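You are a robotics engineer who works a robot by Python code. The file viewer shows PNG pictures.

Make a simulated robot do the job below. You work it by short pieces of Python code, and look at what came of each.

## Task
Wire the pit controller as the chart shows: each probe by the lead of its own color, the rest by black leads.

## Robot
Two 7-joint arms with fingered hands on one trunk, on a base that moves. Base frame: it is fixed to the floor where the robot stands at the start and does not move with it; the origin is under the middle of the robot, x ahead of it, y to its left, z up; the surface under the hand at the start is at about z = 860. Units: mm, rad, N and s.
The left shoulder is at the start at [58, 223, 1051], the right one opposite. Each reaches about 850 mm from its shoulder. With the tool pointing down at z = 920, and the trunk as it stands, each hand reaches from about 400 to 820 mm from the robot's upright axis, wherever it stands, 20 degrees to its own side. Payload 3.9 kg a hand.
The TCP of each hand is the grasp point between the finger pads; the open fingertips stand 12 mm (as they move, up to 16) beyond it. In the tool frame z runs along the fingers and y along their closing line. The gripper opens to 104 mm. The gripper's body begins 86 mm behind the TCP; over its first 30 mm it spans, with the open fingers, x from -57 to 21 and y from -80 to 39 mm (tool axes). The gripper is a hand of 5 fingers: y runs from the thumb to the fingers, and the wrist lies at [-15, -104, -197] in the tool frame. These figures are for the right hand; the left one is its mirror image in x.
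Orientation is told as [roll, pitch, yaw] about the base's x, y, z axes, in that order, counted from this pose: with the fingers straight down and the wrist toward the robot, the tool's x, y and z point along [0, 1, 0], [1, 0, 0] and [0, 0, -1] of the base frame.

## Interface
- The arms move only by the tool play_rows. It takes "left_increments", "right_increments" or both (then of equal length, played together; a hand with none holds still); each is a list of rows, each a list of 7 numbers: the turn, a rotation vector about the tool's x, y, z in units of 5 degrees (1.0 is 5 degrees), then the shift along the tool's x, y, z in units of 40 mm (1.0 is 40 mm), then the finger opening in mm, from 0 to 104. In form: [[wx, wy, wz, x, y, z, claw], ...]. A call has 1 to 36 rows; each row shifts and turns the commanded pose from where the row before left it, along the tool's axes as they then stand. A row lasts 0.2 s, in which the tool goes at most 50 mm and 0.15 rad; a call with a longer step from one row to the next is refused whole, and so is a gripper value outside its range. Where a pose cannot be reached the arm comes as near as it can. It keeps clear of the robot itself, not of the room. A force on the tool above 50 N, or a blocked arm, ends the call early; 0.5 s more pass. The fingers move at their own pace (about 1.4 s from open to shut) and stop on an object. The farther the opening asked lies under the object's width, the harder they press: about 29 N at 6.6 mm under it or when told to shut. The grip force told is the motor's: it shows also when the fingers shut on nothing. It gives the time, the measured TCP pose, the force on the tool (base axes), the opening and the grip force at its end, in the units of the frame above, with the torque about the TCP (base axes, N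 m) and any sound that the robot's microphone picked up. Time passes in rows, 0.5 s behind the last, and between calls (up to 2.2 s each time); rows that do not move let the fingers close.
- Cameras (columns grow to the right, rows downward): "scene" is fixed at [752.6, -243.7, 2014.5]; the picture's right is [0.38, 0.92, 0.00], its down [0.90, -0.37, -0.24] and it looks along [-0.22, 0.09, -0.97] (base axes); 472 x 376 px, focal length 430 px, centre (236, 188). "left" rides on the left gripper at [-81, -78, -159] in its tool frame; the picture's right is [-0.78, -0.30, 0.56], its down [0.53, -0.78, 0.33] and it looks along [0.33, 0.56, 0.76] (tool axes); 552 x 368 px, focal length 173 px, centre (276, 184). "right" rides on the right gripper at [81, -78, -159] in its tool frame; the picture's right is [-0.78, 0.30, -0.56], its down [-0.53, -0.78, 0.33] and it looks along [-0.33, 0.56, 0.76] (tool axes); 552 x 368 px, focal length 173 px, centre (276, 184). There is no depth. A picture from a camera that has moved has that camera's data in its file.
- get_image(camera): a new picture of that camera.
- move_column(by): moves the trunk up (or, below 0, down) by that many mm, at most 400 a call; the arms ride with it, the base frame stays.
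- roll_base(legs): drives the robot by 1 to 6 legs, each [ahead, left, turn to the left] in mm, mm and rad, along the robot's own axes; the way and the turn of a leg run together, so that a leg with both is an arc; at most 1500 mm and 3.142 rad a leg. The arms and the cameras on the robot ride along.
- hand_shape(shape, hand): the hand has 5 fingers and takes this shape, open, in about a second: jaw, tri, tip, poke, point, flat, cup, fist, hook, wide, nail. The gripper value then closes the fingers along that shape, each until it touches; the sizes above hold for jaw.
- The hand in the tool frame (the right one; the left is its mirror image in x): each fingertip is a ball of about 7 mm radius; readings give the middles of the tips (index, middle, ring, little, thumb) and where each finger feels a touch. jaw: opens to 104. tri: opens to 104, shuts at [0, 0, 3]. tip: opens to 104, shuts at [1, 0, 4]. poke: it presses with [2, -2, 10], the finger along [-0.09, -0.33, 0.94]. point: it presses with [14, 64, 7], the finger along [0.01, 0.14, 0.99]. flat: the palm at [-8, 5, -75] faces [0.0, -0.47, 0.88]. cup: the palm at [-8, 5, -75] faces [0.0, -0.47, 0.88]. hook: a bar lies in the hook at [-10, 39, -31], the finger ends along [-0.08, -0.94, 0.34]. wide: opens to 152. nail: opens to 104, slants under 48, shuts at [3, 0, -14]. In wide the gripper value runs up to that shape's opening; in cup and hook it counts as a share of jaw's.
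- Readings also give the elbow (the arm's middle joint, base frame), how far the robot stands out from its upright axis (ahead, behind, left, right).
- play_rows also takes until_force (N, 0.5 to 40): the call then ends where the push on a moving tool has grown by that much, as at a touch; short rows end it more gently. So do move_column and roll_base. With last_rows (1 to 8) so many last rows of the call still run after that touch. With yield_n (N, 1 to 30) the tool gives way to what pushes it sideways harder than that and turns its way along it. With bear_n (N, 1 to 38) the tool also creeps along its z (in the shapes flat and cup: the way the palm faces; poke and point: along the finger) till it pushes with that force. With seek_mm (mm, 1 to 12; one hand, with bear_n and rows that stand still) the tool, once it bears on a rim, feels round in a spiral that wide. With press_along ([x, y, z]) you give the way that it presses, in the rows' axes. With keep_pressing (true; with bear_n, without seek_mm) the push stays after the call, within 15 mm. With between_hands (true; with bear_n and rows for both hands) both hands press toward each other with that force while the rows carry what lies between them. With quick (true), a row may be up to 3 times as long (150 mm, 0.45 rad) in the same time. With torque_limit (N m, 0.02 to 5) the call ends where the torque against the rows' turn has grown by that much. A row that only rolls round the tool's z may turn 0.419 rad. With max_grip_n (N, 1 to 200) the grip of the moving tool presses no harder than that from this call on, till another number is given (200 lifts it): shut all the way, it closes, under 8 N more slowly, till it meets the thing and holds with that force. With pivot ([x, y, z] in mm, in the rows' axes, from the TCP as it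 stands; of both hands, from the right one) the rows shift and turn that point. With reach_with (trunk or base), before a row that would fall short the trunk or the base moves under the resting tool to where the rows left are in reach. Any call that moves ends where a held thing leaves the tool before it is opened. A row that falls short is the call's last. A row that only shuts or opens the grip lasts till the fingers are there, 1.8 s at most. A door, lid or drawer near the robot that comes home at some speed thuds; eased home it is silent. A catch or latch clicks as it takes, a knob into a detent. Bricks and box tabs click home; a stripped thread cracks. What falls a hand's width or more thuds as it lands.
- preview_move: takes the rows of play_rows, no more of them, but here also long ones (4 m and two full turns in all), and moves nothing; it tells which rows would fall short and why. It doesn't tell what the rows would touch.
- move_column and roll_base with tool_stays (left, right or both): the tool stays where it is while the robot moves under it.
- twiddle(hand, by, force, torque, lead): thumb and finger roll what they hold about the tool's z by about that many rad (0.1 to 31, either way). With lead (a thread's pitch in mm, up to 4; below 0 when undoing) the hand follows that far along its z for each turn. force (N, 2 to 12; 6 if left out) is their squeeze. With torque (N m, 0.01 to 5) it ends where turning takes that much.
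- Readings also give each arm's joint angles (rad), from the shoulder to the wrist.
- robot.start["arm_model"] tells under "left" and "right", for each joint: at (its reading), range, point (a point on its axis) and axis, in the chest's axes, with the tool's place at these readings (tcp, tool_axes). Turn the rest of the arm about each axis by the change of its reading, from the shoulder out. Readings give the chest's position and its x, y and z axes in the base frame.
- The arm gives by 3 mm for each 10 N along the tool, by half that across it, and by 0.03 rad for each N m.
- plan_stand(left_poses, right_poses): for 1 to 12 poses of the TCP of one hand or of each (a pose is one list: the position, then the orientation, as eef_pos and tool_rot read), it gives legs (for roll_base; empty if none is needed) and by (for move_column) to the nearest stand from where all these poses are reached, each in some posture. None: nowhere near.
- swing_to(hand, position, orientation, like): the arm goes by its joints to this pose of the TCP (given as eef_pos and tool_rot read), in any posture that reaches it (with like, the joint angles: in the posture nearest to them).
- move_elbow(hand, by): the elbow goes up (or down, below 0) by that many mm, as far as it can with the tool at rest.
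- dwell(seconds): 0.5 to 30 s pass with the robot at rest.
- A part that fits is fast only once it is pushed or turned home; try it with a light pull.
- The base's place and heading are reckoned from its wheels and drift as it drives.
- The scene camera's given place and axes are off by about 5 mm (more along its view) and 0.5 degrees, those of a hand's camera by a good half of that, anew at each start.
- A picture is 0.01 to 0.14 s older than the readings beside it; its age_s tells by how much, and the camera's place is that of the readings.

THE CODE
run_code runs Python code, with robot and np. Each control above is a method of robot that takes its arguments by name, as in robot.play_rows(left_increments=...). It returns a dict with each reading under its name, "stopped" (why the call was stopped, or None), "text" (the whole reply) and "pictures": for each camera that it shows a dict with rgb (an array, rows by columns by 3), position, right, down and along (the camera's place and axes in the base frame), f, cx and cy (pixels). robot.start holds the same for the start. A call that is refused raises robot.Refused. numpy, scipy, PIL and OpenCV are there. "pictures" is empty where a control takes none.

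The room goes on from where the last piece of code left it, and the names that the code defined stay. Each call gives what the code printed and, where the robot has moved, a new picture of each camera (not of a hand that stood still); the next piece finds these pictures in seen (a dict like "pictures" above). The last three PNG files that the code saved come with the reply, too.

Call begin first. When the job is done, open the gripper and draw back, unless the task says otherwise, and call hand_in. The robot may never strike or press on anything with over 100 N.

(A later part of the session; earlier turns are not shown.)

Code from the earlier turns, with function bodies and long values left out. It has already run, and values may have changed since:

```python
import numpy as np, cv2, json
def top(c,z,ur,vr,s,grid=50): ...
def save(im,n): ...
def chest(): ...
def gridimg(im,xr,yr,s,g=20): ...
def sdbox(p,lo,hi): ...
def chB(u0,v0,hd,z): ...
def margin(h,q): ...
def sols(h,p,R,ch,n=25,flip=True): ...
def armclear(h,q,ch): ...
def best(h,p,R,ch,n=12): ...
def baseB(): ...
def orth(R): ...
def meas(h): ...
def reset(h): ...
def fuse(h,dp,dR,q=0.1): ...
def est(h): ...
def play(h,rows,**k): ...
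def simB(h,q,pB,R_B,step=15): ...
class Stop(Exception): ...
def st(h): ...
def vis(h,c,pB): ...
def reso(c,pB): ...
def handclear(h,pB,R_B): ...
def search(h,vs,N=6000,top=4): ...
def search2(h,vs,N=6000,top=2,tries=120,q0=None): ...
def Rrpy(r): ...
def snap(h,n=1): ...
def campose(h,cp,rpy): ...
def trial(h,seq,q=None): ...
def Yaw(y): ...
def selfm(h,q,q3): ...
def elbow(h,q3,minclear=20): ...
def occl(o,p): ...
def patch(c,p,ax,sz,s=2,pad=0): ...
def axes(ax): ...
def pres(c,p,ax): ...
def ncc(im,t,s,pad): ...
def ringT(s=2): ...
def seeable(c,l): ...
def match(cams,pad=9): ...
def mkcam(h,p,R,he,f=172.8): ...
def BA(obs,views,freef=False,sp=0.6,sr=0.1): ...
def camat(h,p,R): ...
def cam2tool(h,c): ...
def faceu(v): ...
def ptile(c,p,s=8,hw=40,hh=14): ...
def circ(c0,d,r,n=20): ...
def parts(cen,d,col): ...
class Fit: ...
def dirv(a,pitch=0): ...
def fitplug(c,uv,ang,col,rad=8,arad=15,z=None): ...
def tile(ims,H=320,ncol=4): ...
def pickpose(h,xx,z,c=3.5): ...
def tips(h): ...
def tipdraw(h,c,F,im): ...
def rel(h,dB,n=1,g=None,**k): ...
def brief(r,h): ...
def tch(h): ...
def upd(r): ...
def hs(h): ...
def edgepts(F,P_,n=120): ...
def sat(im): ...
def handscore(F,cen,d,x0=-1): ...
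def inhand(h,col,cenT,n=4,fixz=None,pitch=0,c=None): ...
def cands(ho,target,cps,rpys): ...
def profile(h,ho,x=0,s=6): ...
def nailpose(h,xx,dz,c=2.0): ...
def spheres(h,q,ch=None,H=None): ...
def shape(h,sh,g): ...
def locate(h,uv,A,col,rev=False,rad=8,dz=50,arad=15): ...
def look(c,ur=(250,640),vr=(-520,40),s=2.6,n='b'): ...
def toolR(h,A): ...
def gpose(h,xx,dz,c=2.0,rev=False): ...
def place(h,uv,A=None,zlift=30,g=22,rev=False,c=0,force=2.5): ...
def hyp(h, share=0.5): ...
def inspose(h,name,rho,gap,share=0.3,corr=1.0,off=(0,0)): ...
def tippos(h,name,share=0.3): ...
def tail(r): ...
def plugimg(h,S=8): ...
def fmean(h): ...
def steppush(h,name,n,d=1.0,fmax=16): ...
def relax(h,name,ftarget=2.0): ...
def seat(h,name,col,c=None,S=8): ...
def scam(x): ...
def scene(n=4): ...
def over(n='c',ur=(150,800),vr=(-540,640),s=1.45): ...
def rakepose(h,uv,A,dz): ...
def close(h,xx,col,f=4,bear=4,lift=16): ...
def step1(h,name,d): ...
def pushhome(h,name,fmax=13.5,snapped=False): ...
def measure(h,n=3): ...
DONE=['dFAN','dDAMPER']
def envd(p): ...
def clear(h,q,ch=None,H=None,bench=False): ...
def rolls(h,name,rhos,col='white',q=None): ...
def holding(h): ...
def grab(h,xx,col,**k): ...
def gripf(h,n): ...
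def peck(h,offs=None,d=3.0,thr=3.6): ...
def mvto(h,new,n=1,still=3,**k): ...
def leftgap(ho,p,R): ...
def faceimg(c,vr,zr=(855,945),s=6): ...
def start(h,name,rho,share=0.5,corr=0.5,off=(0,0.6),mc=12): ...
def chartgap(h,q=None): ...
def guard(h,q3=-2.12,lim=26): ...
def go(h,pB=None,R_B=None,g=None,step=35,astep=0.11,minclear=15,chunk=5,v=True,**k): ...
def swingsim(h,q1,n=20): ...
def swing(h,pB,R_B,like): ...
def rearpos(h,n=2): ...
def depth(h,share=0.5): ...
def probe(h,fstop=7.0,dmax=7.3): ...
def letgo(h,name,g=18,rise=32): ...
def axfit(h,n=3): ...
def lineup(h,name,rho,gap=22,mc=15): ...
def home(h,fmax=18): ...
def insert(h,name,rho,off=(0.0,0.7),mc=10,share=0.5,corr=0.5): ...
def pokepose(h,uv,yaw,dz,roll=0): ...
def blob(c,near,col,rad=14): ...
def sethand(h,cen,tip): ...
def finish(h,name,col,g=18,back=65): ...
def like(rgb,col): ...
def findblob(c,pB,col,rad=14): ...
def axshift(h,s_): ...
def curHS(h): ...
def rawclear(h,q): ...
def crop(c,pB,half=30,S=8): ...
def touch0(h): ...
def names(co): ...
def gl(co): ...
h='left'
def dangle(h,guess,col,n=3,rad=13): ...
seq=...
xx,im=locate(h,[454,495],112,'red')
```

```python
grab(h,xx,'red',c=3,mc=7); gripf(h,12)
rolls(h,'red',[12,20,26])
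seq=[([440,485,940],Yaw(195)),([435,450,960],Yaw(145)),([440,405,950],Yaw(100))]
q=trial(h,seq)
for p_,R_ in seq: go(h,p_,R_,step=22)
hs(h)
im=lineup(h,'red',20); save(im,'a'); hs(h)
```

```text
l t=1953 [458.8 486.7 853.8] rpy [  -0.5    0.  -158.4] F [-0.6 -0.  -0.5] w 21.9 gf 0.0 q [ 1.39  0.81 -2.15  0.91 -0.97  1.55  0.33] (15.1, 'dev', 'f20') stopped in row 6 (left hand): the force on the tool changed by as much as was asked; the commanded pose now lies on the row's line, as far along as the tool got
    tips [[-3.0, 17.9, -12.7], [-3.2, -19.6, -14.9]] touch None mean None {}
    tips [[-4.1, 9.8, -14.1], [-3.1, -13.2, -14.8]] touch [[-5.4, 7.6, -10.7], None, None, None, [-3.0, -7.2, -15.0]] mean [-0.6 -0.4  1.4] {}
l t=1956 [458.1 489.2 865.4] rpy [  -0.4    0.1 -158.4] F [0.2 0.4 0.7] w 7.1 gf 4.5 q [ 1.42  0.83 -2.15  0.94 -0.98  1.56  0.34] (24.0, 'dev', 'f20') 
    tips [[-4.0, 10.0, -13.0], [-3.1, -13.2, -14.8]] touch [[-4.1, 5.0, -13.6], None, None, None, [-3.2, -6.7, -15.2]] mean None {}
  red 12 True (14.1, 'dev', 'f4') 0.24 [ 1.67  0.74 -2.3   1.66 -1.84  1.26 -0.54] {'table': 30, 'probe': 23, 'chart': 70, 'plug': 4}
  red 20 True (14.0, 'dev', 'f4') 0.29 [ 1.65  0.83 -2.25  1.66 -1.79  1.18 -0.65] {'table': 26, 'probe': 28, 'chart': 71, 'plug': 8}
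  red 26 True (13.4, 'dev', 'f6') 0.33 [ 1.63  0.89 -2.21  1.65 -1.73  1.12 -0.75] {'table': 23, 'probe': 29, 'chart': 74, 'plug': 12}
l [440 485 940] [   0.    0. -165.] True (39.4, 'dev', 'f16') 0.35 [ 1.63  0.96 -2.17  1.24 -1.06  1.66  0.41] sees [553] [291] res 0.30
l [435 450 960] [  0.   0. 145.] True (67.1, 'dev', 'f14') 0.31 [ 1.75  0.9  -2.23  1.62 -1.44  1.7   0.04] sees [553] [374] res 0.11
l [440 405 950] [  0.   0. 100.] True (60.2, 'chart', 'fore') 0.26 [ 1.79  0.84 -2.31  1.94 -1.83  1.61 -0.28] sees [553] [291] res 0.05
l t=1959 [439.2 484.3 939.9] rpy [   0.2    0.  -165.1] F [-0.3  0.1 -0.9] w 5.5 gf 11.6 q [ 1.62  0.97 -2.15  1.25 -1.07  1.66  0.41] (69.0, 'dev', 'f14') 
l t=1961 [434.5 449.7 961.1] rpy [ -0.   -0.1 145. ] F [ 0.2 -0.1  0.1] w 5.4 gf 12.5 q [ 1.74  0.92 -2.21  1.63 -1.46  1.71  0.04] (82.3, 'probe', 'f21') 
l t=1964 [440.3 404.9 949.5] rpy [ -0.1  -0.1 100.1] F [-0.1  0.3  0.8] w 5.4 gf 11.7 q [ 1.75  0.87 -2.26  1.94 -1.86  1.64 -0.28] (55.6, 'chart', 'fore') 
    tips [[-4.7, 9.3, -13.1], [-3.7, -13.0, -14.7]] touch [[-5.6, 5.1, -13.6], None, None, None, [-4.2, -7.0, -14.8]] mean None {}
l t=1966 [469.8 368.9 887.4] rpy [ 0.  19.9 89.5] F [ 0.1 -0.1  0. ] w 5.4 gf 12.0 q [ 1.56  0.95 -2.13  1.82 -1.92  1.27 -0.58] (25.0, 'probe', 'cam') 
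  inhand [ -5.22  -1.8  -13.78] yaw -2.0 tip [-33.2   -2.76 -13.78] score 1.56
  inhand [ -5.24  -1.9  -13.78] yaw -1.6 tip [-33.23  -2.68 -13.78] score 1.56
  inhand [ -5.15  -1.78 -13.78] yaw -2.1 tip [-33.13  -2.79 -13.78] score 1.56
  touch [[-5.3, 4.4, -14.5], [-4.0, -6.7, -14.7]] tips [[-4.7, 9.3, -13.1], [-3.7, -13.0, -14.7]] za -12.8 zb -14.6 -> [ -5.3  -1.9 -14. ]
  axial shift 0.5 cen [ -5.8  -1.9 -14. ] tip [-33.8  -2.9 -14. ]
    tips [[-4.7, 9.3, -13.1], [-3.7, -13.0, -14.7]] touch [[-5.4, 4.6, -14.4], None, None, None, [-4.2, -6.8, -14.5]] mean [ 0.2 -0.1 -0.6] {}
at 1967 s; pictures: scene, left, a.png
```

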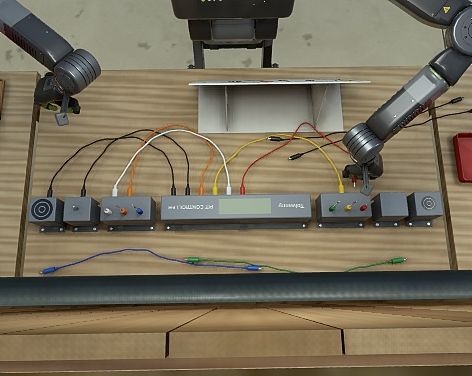

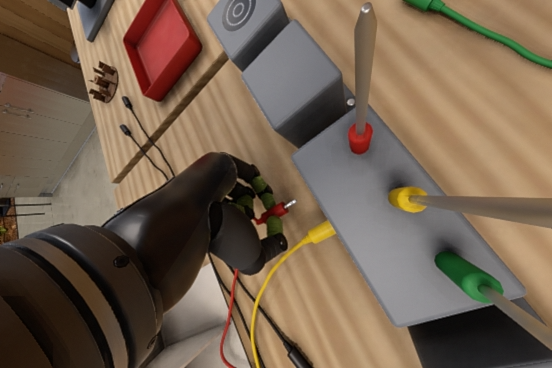

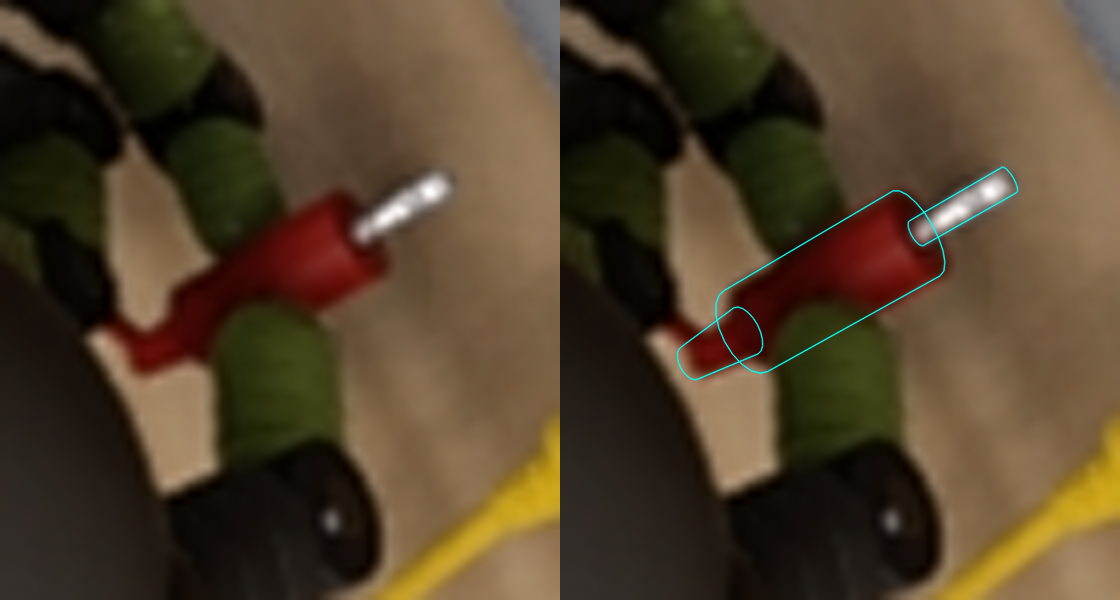

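```python
ok=insert(h,'red',20,off=(0.8,0.3)); print(ok)
if ok: finish(h,'red','red',g=18); over('c')
```

```text
end clearance (18.7, 'dev', 'f4') 0.46
   c [-3.  0.  0.] F [-0.1 -0.  -0.2] w 5.6 
   c [-1.  0.  0.] F [-1.3  0.3 -0.4] w 5.7 
   c [0.4 0.  0. ] F [-2.  -0.1 -0.1] w 5.1 
   c [1.8 0.  0. ] F [-3.1  0.8 -0.6] w 5.1 
   c [3.2 0.2 0. ] F [-4.6  0.7 -0.3] w 5.1 
   c [4.6 0.2 0. ] F [-6.8  0.9  0. ] w 5.2 
   c [6.  0.4 0. ] F [-7.5  1.4 -0.2] w 5.0 
  hand depth 1.6 slip 2.0 -> pin -0.4
   c [-2.5  0.4  0. ] F [-0.2 -0.1 -0.2] w 5.0 
  RIM
   c [-4.   0.4  0. ] F [-0.1  0.1 -0.4] w 5.0 
False
at 1979 s; pictures: scene, left
```

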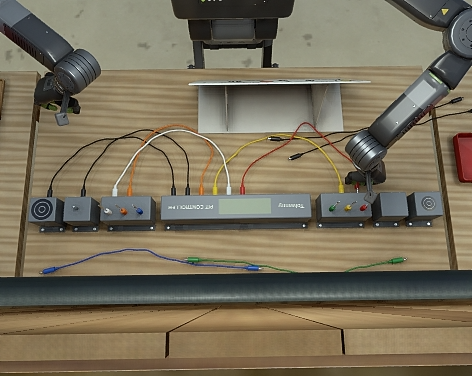

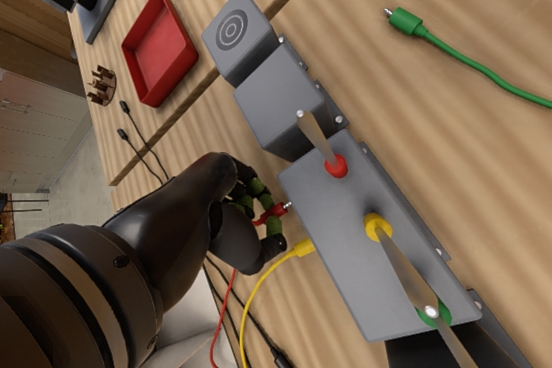

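```python
im=lineup(h,'red',20,gap=22); save(im,'a'); hs(h)
```

```text
l t=1980 [471.6 371.7 886.4] rpy [-0.  20.1 89.7] F [0.9 0.2 0. ] w 5.0 gf 16.2 q [ 1.55  0.96 -2.11  1.81 -1.92  1.27 -0.59] (25.4, 'probe', 'cam') 
  inhand [ -3.96  -1.94 -13.95] yaw -3.7 tip [-31.9   -3.73 -13.95] score 1.49
  inhand [ -4.07  -1.98 -13.95] yaw -4.1 tip [-31.99  -4.   -13.95] score 1.47
  inhand [ -4.05  -1.95 -13.95] yaw -4.2 tip [-31.98  -3.98 -13.95] score 1.47
  touch [[-3.5, 3.6, -13.2], [-3.1, -8.0, -14.7]] tips [[-3.6, 7.6, -13.0], [-1.7, -13.1, -15.0]] za -14.6 zb -14.1 -> [ -4.2  -2.1 -14.3]
  axial shift 0.75 cen [ -5.   -2.2 -14.3] tip [-32.9  -4.1 -14.3]
    tips [[-3.6, 7.6, -13.0], [-1.2, -13.3, -14.9]] touch [[-3.7, 3.8, -13.6], None, None, None, [-3.3, -8.0, -14.4]] mean [-0.2  0.  -0.1] {}
at 1981 s; pictures: scene, left, a.png
```

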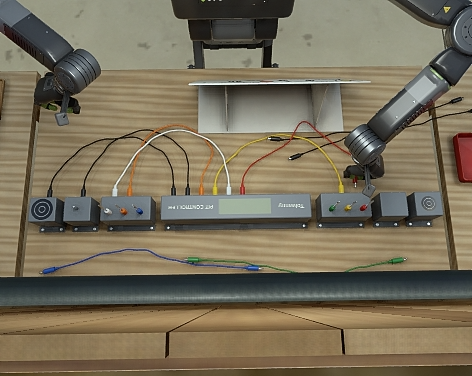

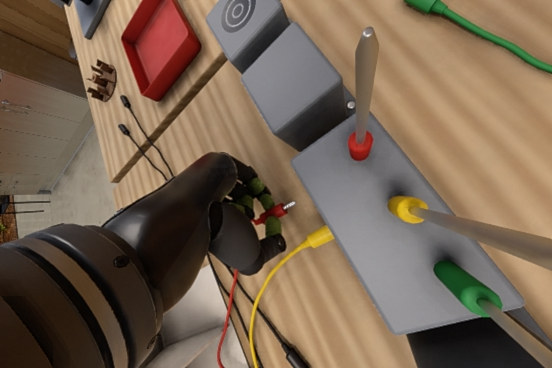

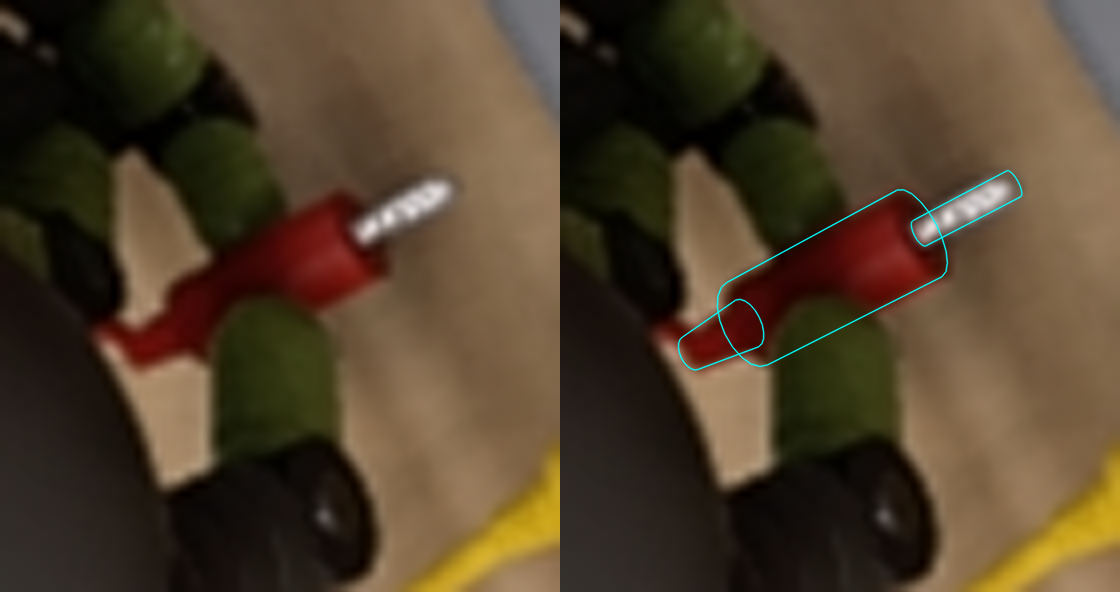

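```python
save(seat(h,'yellow','yellow'),'b')
start(h,'red',20,0.5,0.5,(0.8,0.3),10)
print(tippos(h,'red',0.5))
c=snap(h,3); save(cv2.resize(c['rgb'][170:280,235:345],None,fx=8,fy=8,interpolation=cv2.INTER_CUBIC),'a')
```

```text
seat yellow gap 8.25 score 0.21 cam [ 29.  18. 161.]
  end clearance (18.7, 'dev', 'f4') 0.47
   c [-3.  0.  0.] F [ 0.1  0.  -0.1] w 4.7 
[-2.41  1.4  -0.21]
at 1984 s; pictures: scene, left, b.png, a.png
```

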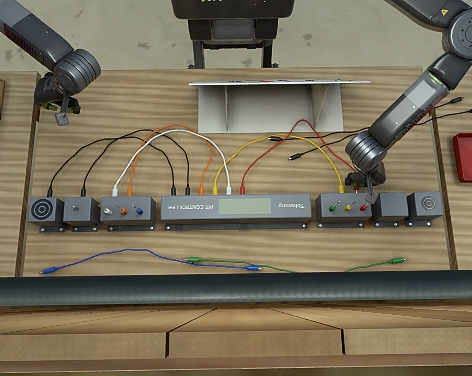

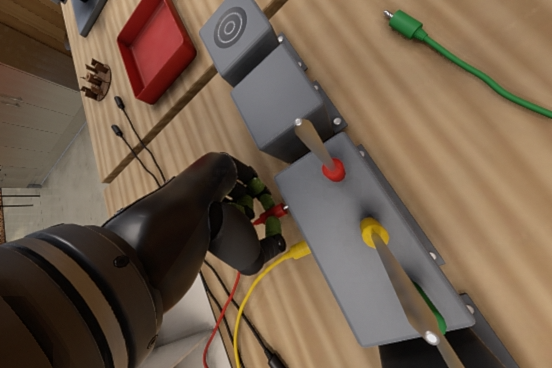

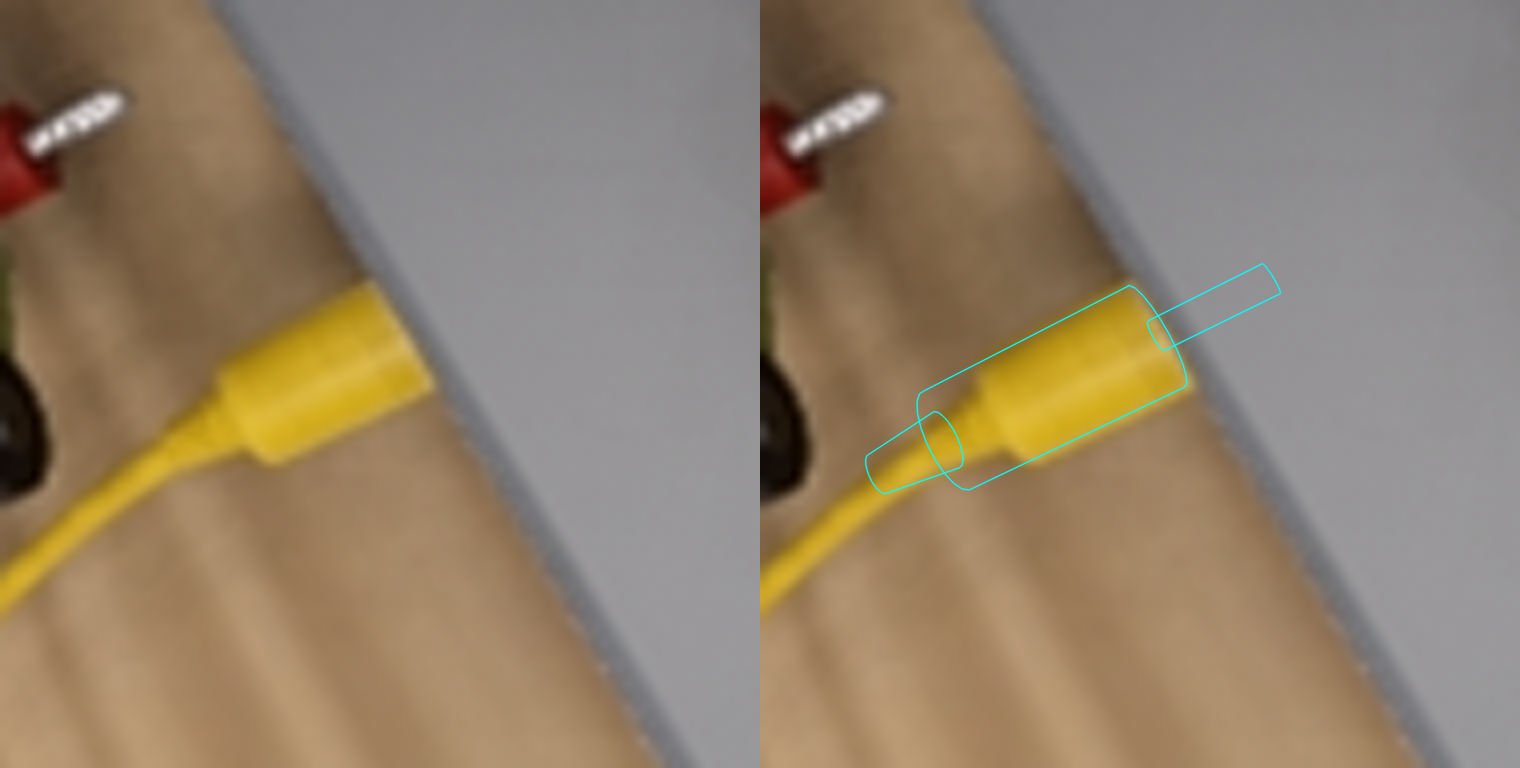

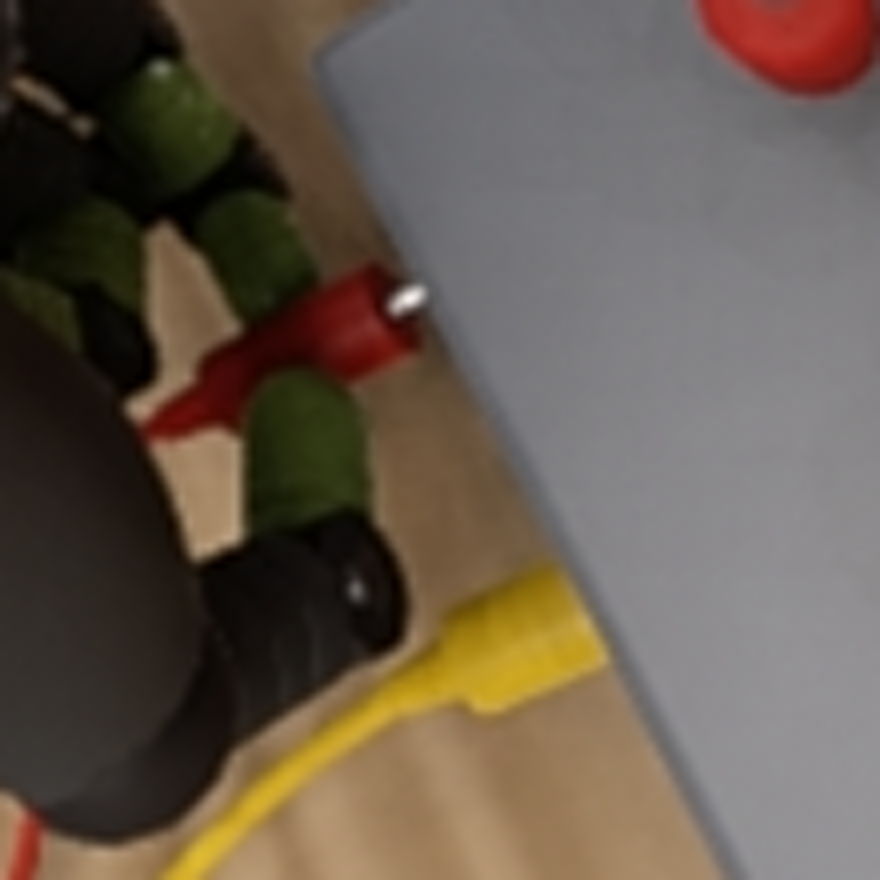

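```python
ok=peck(h,offs=[(0,0),(1.5,0),(3,0),(-1.5,0),(1.5,1.5),(1.5,-1.5),(0,1.5),(0,-1.5)],d=2.5,thr=3.2); print(ok)
```

```text
c [2.5 0.  0. ] F [-1.1 -0.1  0.1] w 4.7 
   c [3.9 0.  0. ] F [-2.5 -0.3  0.6] w 4.7 
  in at (0, 0)
True
at 1987 s; pictures: scene, left
```

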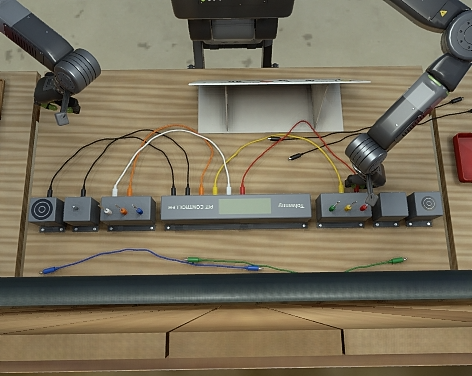

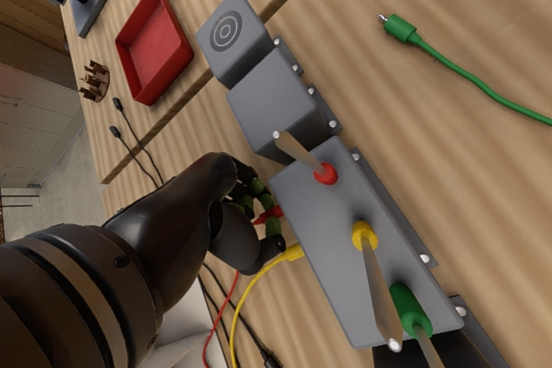

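```python
r0=rearpos(h)
for d_ in (5.2,6.5): mvto(h,[d_,0,0])
print('slip',r0-rearpos(h),'depth',depth(h))
f_=mvto(h,[0,0,0],n=4)
```

```text
c [5.2 0.  0. ] F [-4.2  0.2  0.3] w 4.7 
   c [6.5 0.  0. ] F [-5.5 -0.1  0.6] w 4.7 
slip 0.5 depth 5.157210808280522
   c [0. 0. 0.] F [ 0.1 -0.5  0.7] w 4.7
at 1990 s; pictures: scene
```

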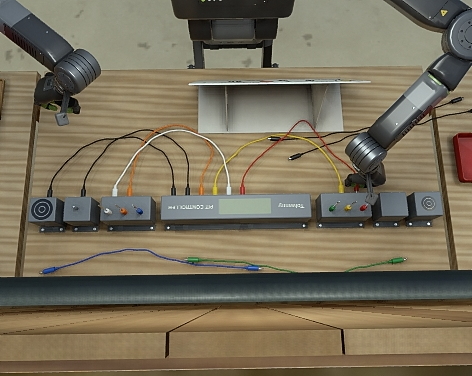

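```python
mvto(h,[4,0,0],n=3)
for w_ in ((1.5,0),(0,0),(-1.5,0),(0,0),(0,1.5),(0,0),(0,-1.5),(0,0)): mvto(h,[4,*w_])
print('depth',depth(h))
```

```text
c [4. 0. 0.] F [-2.7 -1.   0.6] w 5.2 
   c [4.  1.5 0. ] F [-3.1 -0.7  0.3] w 5.2 
   c [4. 0. 0.] F [-2.8 -0.7  0.5] w 5.2 
   c [ 4.  -1.5  0. ] F [-2.3  0.2  0.2] w 5.2 
   c [4. 0. 0.] F [-3.2 -0.8  0.7] w 5.2 
   c [4.  0.  1.5] F [-1.7 -0.6 -0. ] w 5.2 
   c [4. 0. 0.] F [-2.3 -0.7  0.6] w 5.2 
   c [ 4.   0.  -1.5] F [-2.8 -0.9  1.4] w 5.3 
   c [4. 0. 0.] F [-3.  -0.6  0.2] w 5.3 
depth 2.8368075547316685
at 1999 s; pictures: scene
```

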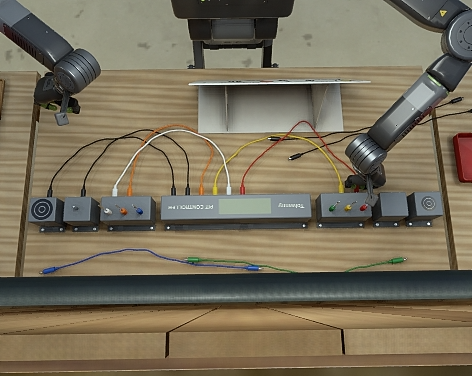

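```python
mvto(h,[5,-0.6,1.0]); ok=home(h); print(ok)
```

```text
c [ 5.  -0.6  1. ] F [-3.8 -1.   0.3] w 5.4 
   c [ 6.3 -0.8  1. ] F [-4.5 -0.4 -0. ] w 5.4 
   c [ 7.6 -0.8  1. ] F [-3.5 -0.8  0.4] w 5.4 
   c [ 8.9 -0.8  1. ] F [-4.8 -0.7  0.7] w 5.4 
   c [10.2 -0.8  1. ] F [-6.6 -1.   0.9] w 5.4 
   c [11.5 -1.   1.2] F [-7.3 -0.4  0.3] w 5.4 
   c [12.8 -1.   1.2] F [-8.4 -0.3  0.7] w 5.4 
   c [14.1 -1.   1.2] F [-10.   -0.7   0.7] w 5.0 
   c [15.4 -1.   1.2] F [-11.4  -0.5   1.2] w 5.3 
   c [16.7 -1.   1.4] F [-13.2  -1.8   0.4] w 5.3 
   c [18.  -1.3  1.4] F [-9.3 -1.2  0.8] w 5.3 snap
   c [18.9 -1.5  1.4] F [-9.6 -0.9  0.9] w 5.3 
   c [19.8 -1.7  1.5] F [-11.3  -1.9   0.4] w 5.4 
   c [20.7 -2.   1.5] F [-12.   -0.8   0.7] w 5.5 
True
at 2013 s; pictures: scene, left
```

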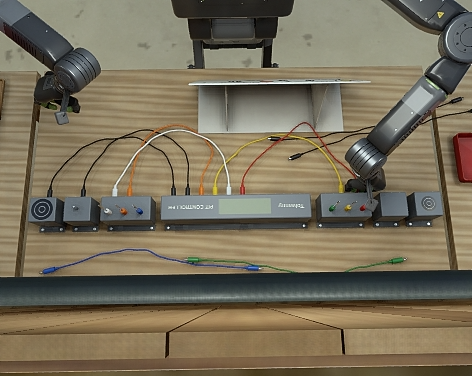

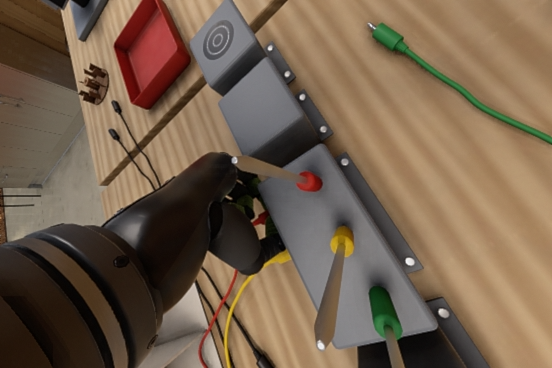

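```python
finish(h,'red','red',g=18)
go(h,[430,470,1010],Yaw(100),g=22)
over('c'); print(DONE)
```

```text
c [17.2 -2.   1.5] F [-7.8 -0.6  1. ] w 5.5 
   c [13.7 -2.   1.5] F [-3.1 -0.6  0.2] w 5.6 
   c [12.1 -2.   1.5] F [-0.5 -1.5 -0.6] w 5.5 
    tips [[-2.2, 16.8, -14.3], [-1.9, -16.8, -15.1]] touch None mean [-0.1 -0.6 -0. ] {}
l t=2019 [504.6 382.3 917. ] rpy [-1.6 20.3 90.8] F [-0.7 -0.1  1. ] w 18.4 gf 0.0 q [ 1.6   0.95 -2.07  1.74 -1.86  1.3  -0.66] (25.1, 'dev', 'f2') 
  seat red gap 0.25 score 0.41 cam [ -8.  -8. 208.]
l t=2022 [ 430.2  470.2 1010.3] rpy [ -0.1   0.  100.1] F [ 0.1 -0.9  0. ] w 22.3 gf 0.0 q [ 1.85  1.13 -2.16  2.   -1.93  1.78 -0.52] (76.7, 'chart', 'f21') 
['dFAN', 'dDAMPER', 'cDAMPER', 'cFAN', 'orange', '6', '5', 'yellow', 'white', '4', '3', 'red']
at 2022 s; pictures: scene, left, a.png, c.png
```

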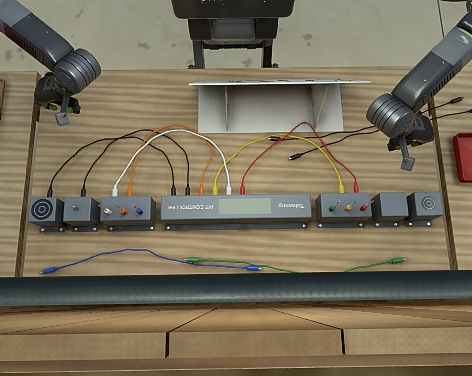

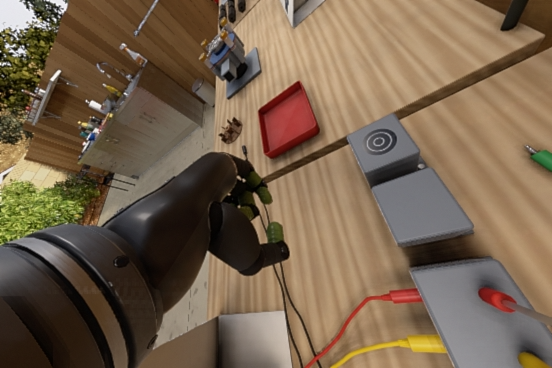

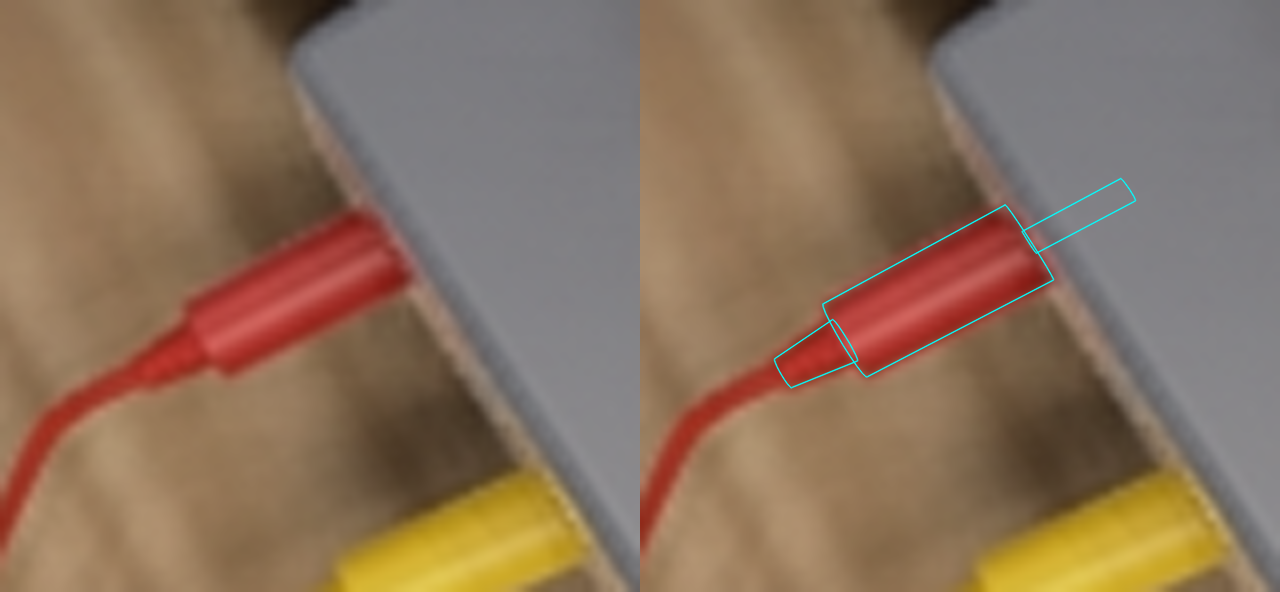

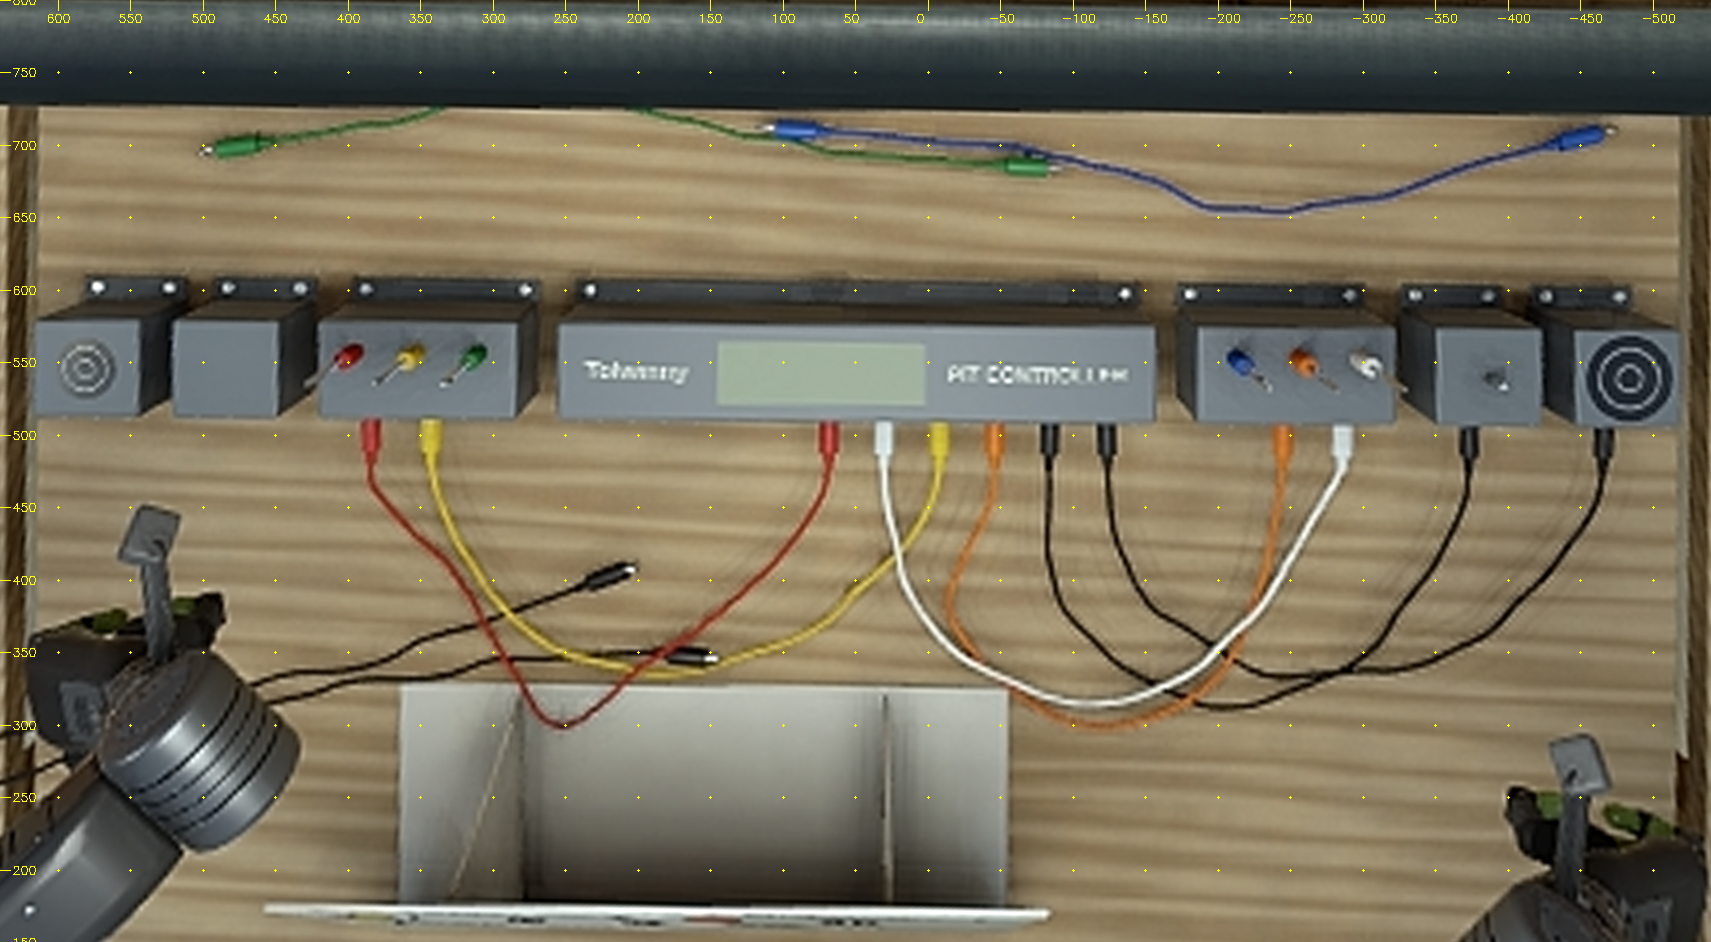

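```python
for hh in ('left','right'):
    reset(hh)
    for yaw in (0,25,-25,50,-50):
        p_,R_=pokepose(hh,[735,165],yaw,1.0,0)
        print(hh,yaw,p_.round(),best(hh,p_,R_,chest()) if True else '')
```

```text
left 0 [733. 169. 873.] (63, array([ 1.54,  0.84, -2.24,  1.42, -2.36,  0.67, -1.55]), (4.2, 'wall', 'f4'))
left 25 [731. 168. 873.] (76, array([ 1.53,  0.73, -2.24,  1.37, -2.25,  0.97, -1.21]), (6.7, 'wall', 'f4'))
left -25 [735. 170. 873.] (42, array([ 1.41,  0.95, -2.03,  1.34, -2.06,  0.41, -2.36]), (0.8, 'wall', 'f9'))
left 50 [731. 166. 873.] (58, array([ 1.38,  0.65, -1.96,  1.21, -2.19,  1.31, -1.04]), (16.2, 'wall', 'f4'))
left -50 [737. 169. 873.] (53, array([ 1.48,  0.88, -2.2 ,  1.14, -0.74,  0.35,  2.36]), (-10.2, 'wall', 'f9'))
right 0 [733. 161. 873.] None
right 25 [735. 160. 873.] None
right -25 [731. 162. 873.] None
right 50 [737. 161. 873.] None
right -50 [731. 164. 873.] None
at 2022 s; pictures: none, as the robot has not moved
```

```python
h='left'; reset(h)
shape(h,'poke',0); reset(h)
seq=[([450,400,1110],Yaw(80)),([480,170,1090],Yaw(55)),([660,160,1040],Yaw(50)),([700,165,940],Yaw(50)),pokepose(h,[733,165],50,30),pokepose(h,[733,165],50,1),pokepose(h,[660,165],50,1)]
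q=trial(h,seq)
for p_,R_ in seq[:4]: go(h,p_,R_)
c=snap(h,3); save(top(c,864,(620,790),(-60,280),4.5,grid=20),'a')
```

```text
l [ 450  400 1110] [ 0.  0. 80.] True (79.0, 'chart', 'f21') 0.12 [ 2.04  1.02 -2.04  2.12 -1.82  1.89 -0.75] sees [553] [216] res 0.03
l [ 480  170 1090] [ 0.  0. 55.] True (94.1, 'chart', 'f13') 0.13 [ 1.89  0.39 -1.9   1.98 -1.76  1.79 -0.65] sees [333] [-44] res 0.07
l [ 660  160 1040] [ 0.  0. 50.] True (89.5, 'wall', 'f6') 0.25 [ 1.71  0.19 -1.97  1.21 -1.92  1.49 -1.19] sees [291] [104] res 0.37
l [700 165 940] [ 0.  0. 50.] True (49.6, 'wall', 'f6') 0.45 [ 1.49  0.05 -2.02  0.83 -1.98  1.3  -1.29] sees [291] [179] res 0.76
l [729. 166. 902.] [ 0.  0. 50.] True (21.0, 'chart', 'upper') 0.25 [ 1.33 -0.15 -2.    0.31 -1.96  1.16 -1.54] sees [] [] res 0.00
l [729. 166. 873.] [ 0.  0. 50.] False (3.1, 'chart', 'upper') 0.09 [ 1.28 -0.16 -2.07  0.29 -1.93  1.11 -1.51] sees [] [] res 0.00
l [656. 166. 873.] [ 0.  0. 50.] True (26.2, 'table', 'f0') 0.38 [ 1.44  0.08 -2.14  0.99 -2.02  1.24 -1.08] sees [216] [179] res 0.96
l t=2026 [ 448.3  399.3 1109. ] rpy [ 0.  -0.1 79.7] F [-0.8  0.1 -0.2] w 0.0 gf 0.0 q [ 2.02  1.04 -2.01  2.14 -1.84  1.9  -0.75] (91.2, 'chart', 'f13') 
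l t=2028 [ 480.4  169.8 1089.6] rpy [ 0.1  0.  55. ] F [-0.2  0.1  0. ] w 0.0 gf 0.0 q [ 1.93  0.39 -1.94  1.99 -1.74  1.75 -0.64] (112.8, 'chart', 'f21') 
l t=2030 [ 660.7  161.  1040.4] rpy [-0.1 -0.  50.1] F [0.1 0.8 1.1] w 0.0 gf 0.1 q [ 1.74  0.2  -2.    1.24 -1.9   1.47 -1.18] (90.4, 'wall', 'f6') 
l t=2032 [700.2 166.2 940.3] rpy [ 0.   0.1 49.8] F [-0.3 -0.4  0.6] w 0.0 gf 0.1 q [ 1.52  0.07 -2.05  0.88 -1.96  1.29 -1.28] (50.5, 'wall', 'f6')
at 2032 s; pictures: scene, left, a.png
```

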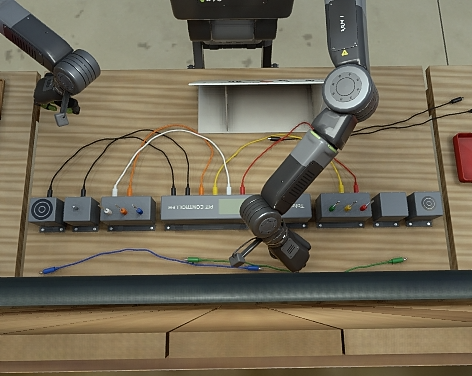

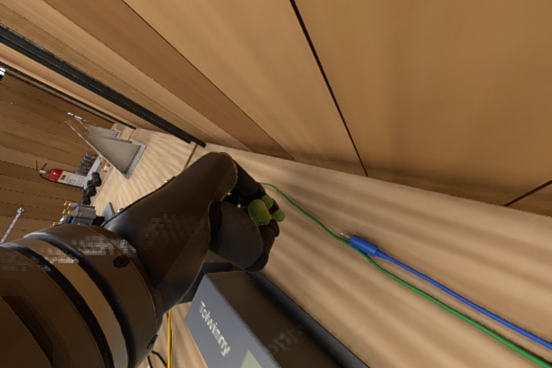

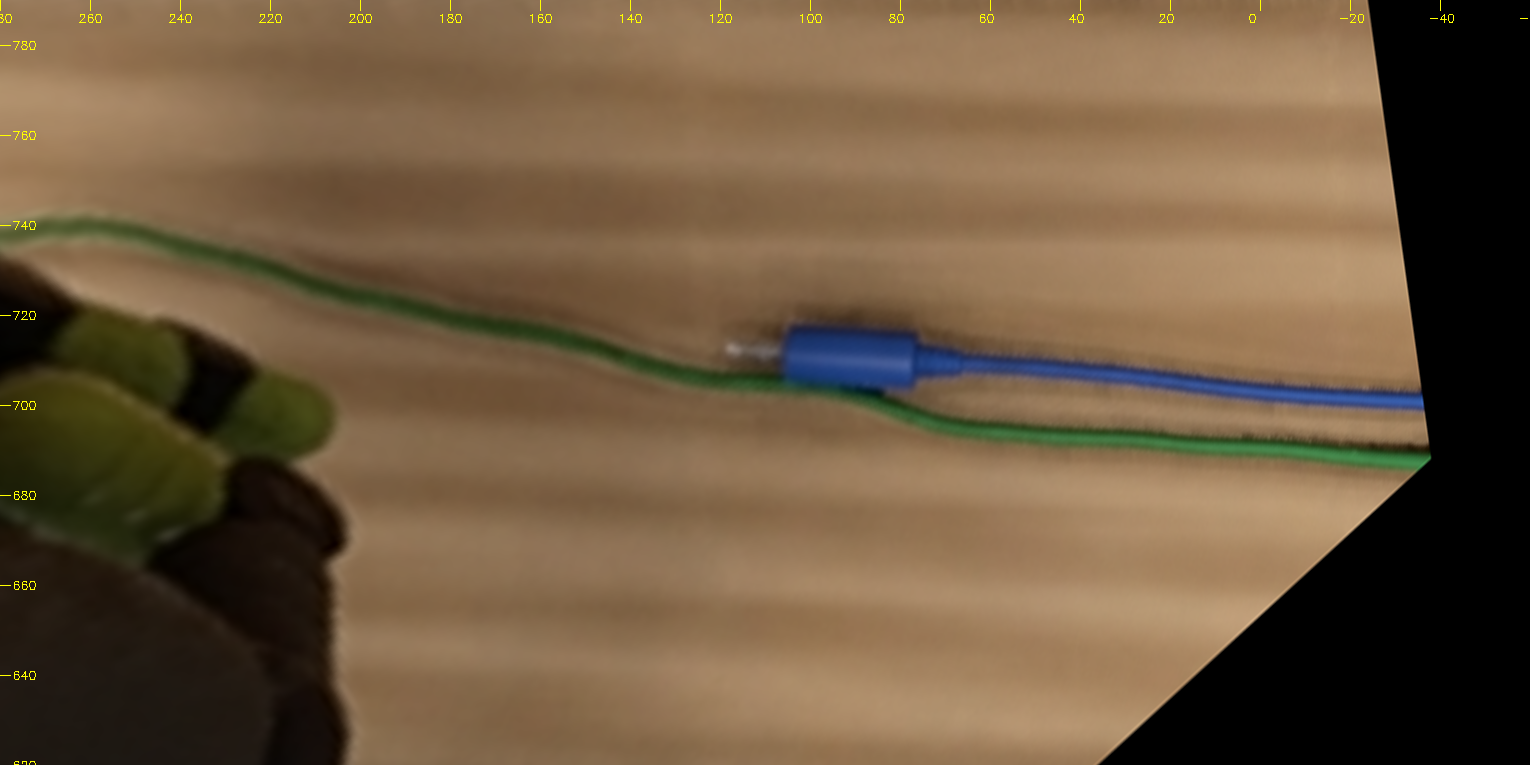

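```python
for yaw in (30,15,0):
    print(yaw); q=trial(h,[pokepose(h,[700,150],yaw,60),pokepose(h,[725,143],yaw,25),pokepose(h,[725,143],yaw,1),pokepose(h,[665,143],yaw,1)])
```

```text
30
l [696. 152. 932.] [ 0.  0. 30.] True (48.7, 'wall', 'f6') 0.49 [ 1.54  0.15 -2.08  1.04 -2.05  1.09 -1.43] sees [333] [291] res 0.41
l [721. 145. 897.] [ 0.  0. 30.] True (23.7, 'wall', 'f6') 0.44 [ 1.42  0.03 -2.07  0.75 -2.02  1.01 -1.56] sees [] [] res 0.00
l [721. 145. 873.] [ 0.  0. 30.] True (23.7, 'wall', 'f6') 0.4 [ 1.36  0.   -2.08  0.66 -2.03  0.97 -1.57] sees [] [] res 0.00
l [661. 145. 873.] [ 0.  0. 30.] True (26.2, 'table', 'f0') 0.42 [ 1.46  0.15 -2.14  1.12 -2.15  1.07 -1.26] sees [216] [216] res 0.63
15
l [697. 153. 932.] [ 0.  0. 15.] True (46.7, 'wall', 'f6') 0.47 [ 1.56  0.23 -2.09  1.13 -2.09  0.92 -1.62] sees [] [] res 0.00
l [722. 146. 897.] [ 0.  0. 15.] True (22.0, 'wall', 'f6') 0.48 [ 1.45  0.13 -2.08  0.87 -2.04  0.84 -1.73] sees [] [] res 0.00
l [722. 146. 873.] [ 0.  0. 15.] True (21.9, 'wall', 'f6') 0.48 [ 1.39  0.1  -2.09  0.8  -2.05  0.8  -1.74] sees [] [] res 0.00
l [662. 146. 873.] [ 0.  0. 15.] True (26.2, 'table', 'f0') 0.41 [ 1.48  0.22 -2.15  1.2  -2.23  0.91 -1.43] sees [] [] res 0.00
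0
l [698. 154. 932.] [0. 0. 0.] True (45.6, 'wall', 'f6') 0.47 [ 1.56  0.3  -2.09  1.16 -2.06  0.75 -1.87] sees [] [] res 0.00
l [723. 147. 897.] [0. 0. 0.] True (22.2, 'wall', 'f6') 0.48 [ 1.46  0.19 -2.08  0.91 -1.98  0.67 -2.01] sees [] [] res 0.00
l [723. 147. 873.] [0. 0. 0.] True (22.2, 'wall', 'f6') 0.48 [ 1.4   0.16 -2.09  0.84 -1.99  0.63 -2.01] sees [] [] res 0.00
l [663. 147. 873.] [0. 0. 0.] True (25.0, 'dev', 'f16') 0.42 [ 1.48  0.29 -2.15  1.24 -2.26  0.73 -1.65] sees [] [] res 0.00
at 2032 s; pictures: none, as the robot has not moved
```

```python
go(h,*pokepose(h,[700,150],25,60),v=False); go(h,*pokepose(h,[726,143],25,22),step=15); print(chartgap(h))
go(h,*pokepose(h,[726,143],25,6),step=10,v=False)
rel(h,[0,0,-9],n=6,until_force=2.0); st(h); hs(h); print(chartgap(h))
rel(h,[0,0,1.2])
pa,Ra=est(h); rel(h,[-66,0,0],n=8,until_force=6); st(h)
rel(h,[6,0,6]); rel(h,[0,0,45],n=3)
c=snap(h,3); save(top(c,864,(620,790),(-60,280),4.5,grid=20),'a')
```

```text
l t=2036 [722.  145.4 893.5] rpy [-0.1 -0.  24.9] F [0.1 0.2 0.1] w 0.0 gf 0.0 q [ 1.43  0.08 -2.07  0.82 -2.05  0.94 -1.59] (23.9, 'wall', 'f6') 
43.28177623623711
l t=2038 [722.3 145.  871.3] rpy [-0.3 -0.1 24.7] F [ 0.5 -0.7 -0.5] w 0.0 gf 0.1 q [ 1.38  0.05 -2.08  0.74 -2.05  0.91 -1.61] (23.8, 'wall', 'f6') stopped in row 6 (left hand): the force on the tool changed by as much as was asked; the commanded pose now lies on the row's line, as far along as the tool got
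    tips [[-2.0, 0.4, 3.4], [-6.5, -3.7, -40.8]] touch None mean None {}
30.45599691931035
l t=2042 [656.7 144.4 872.8] rpy [-0.3 -0.1 24.8] F [ 0.1 -1.  -0.5] w 0.0 gf 0.0 q [ 1.43  0.21 -2.08  1.19 -2.25  1.06 -1.32] (22.2, 'dev', 'f16')
at 2044 s; pictures: scene, left, a.png
```

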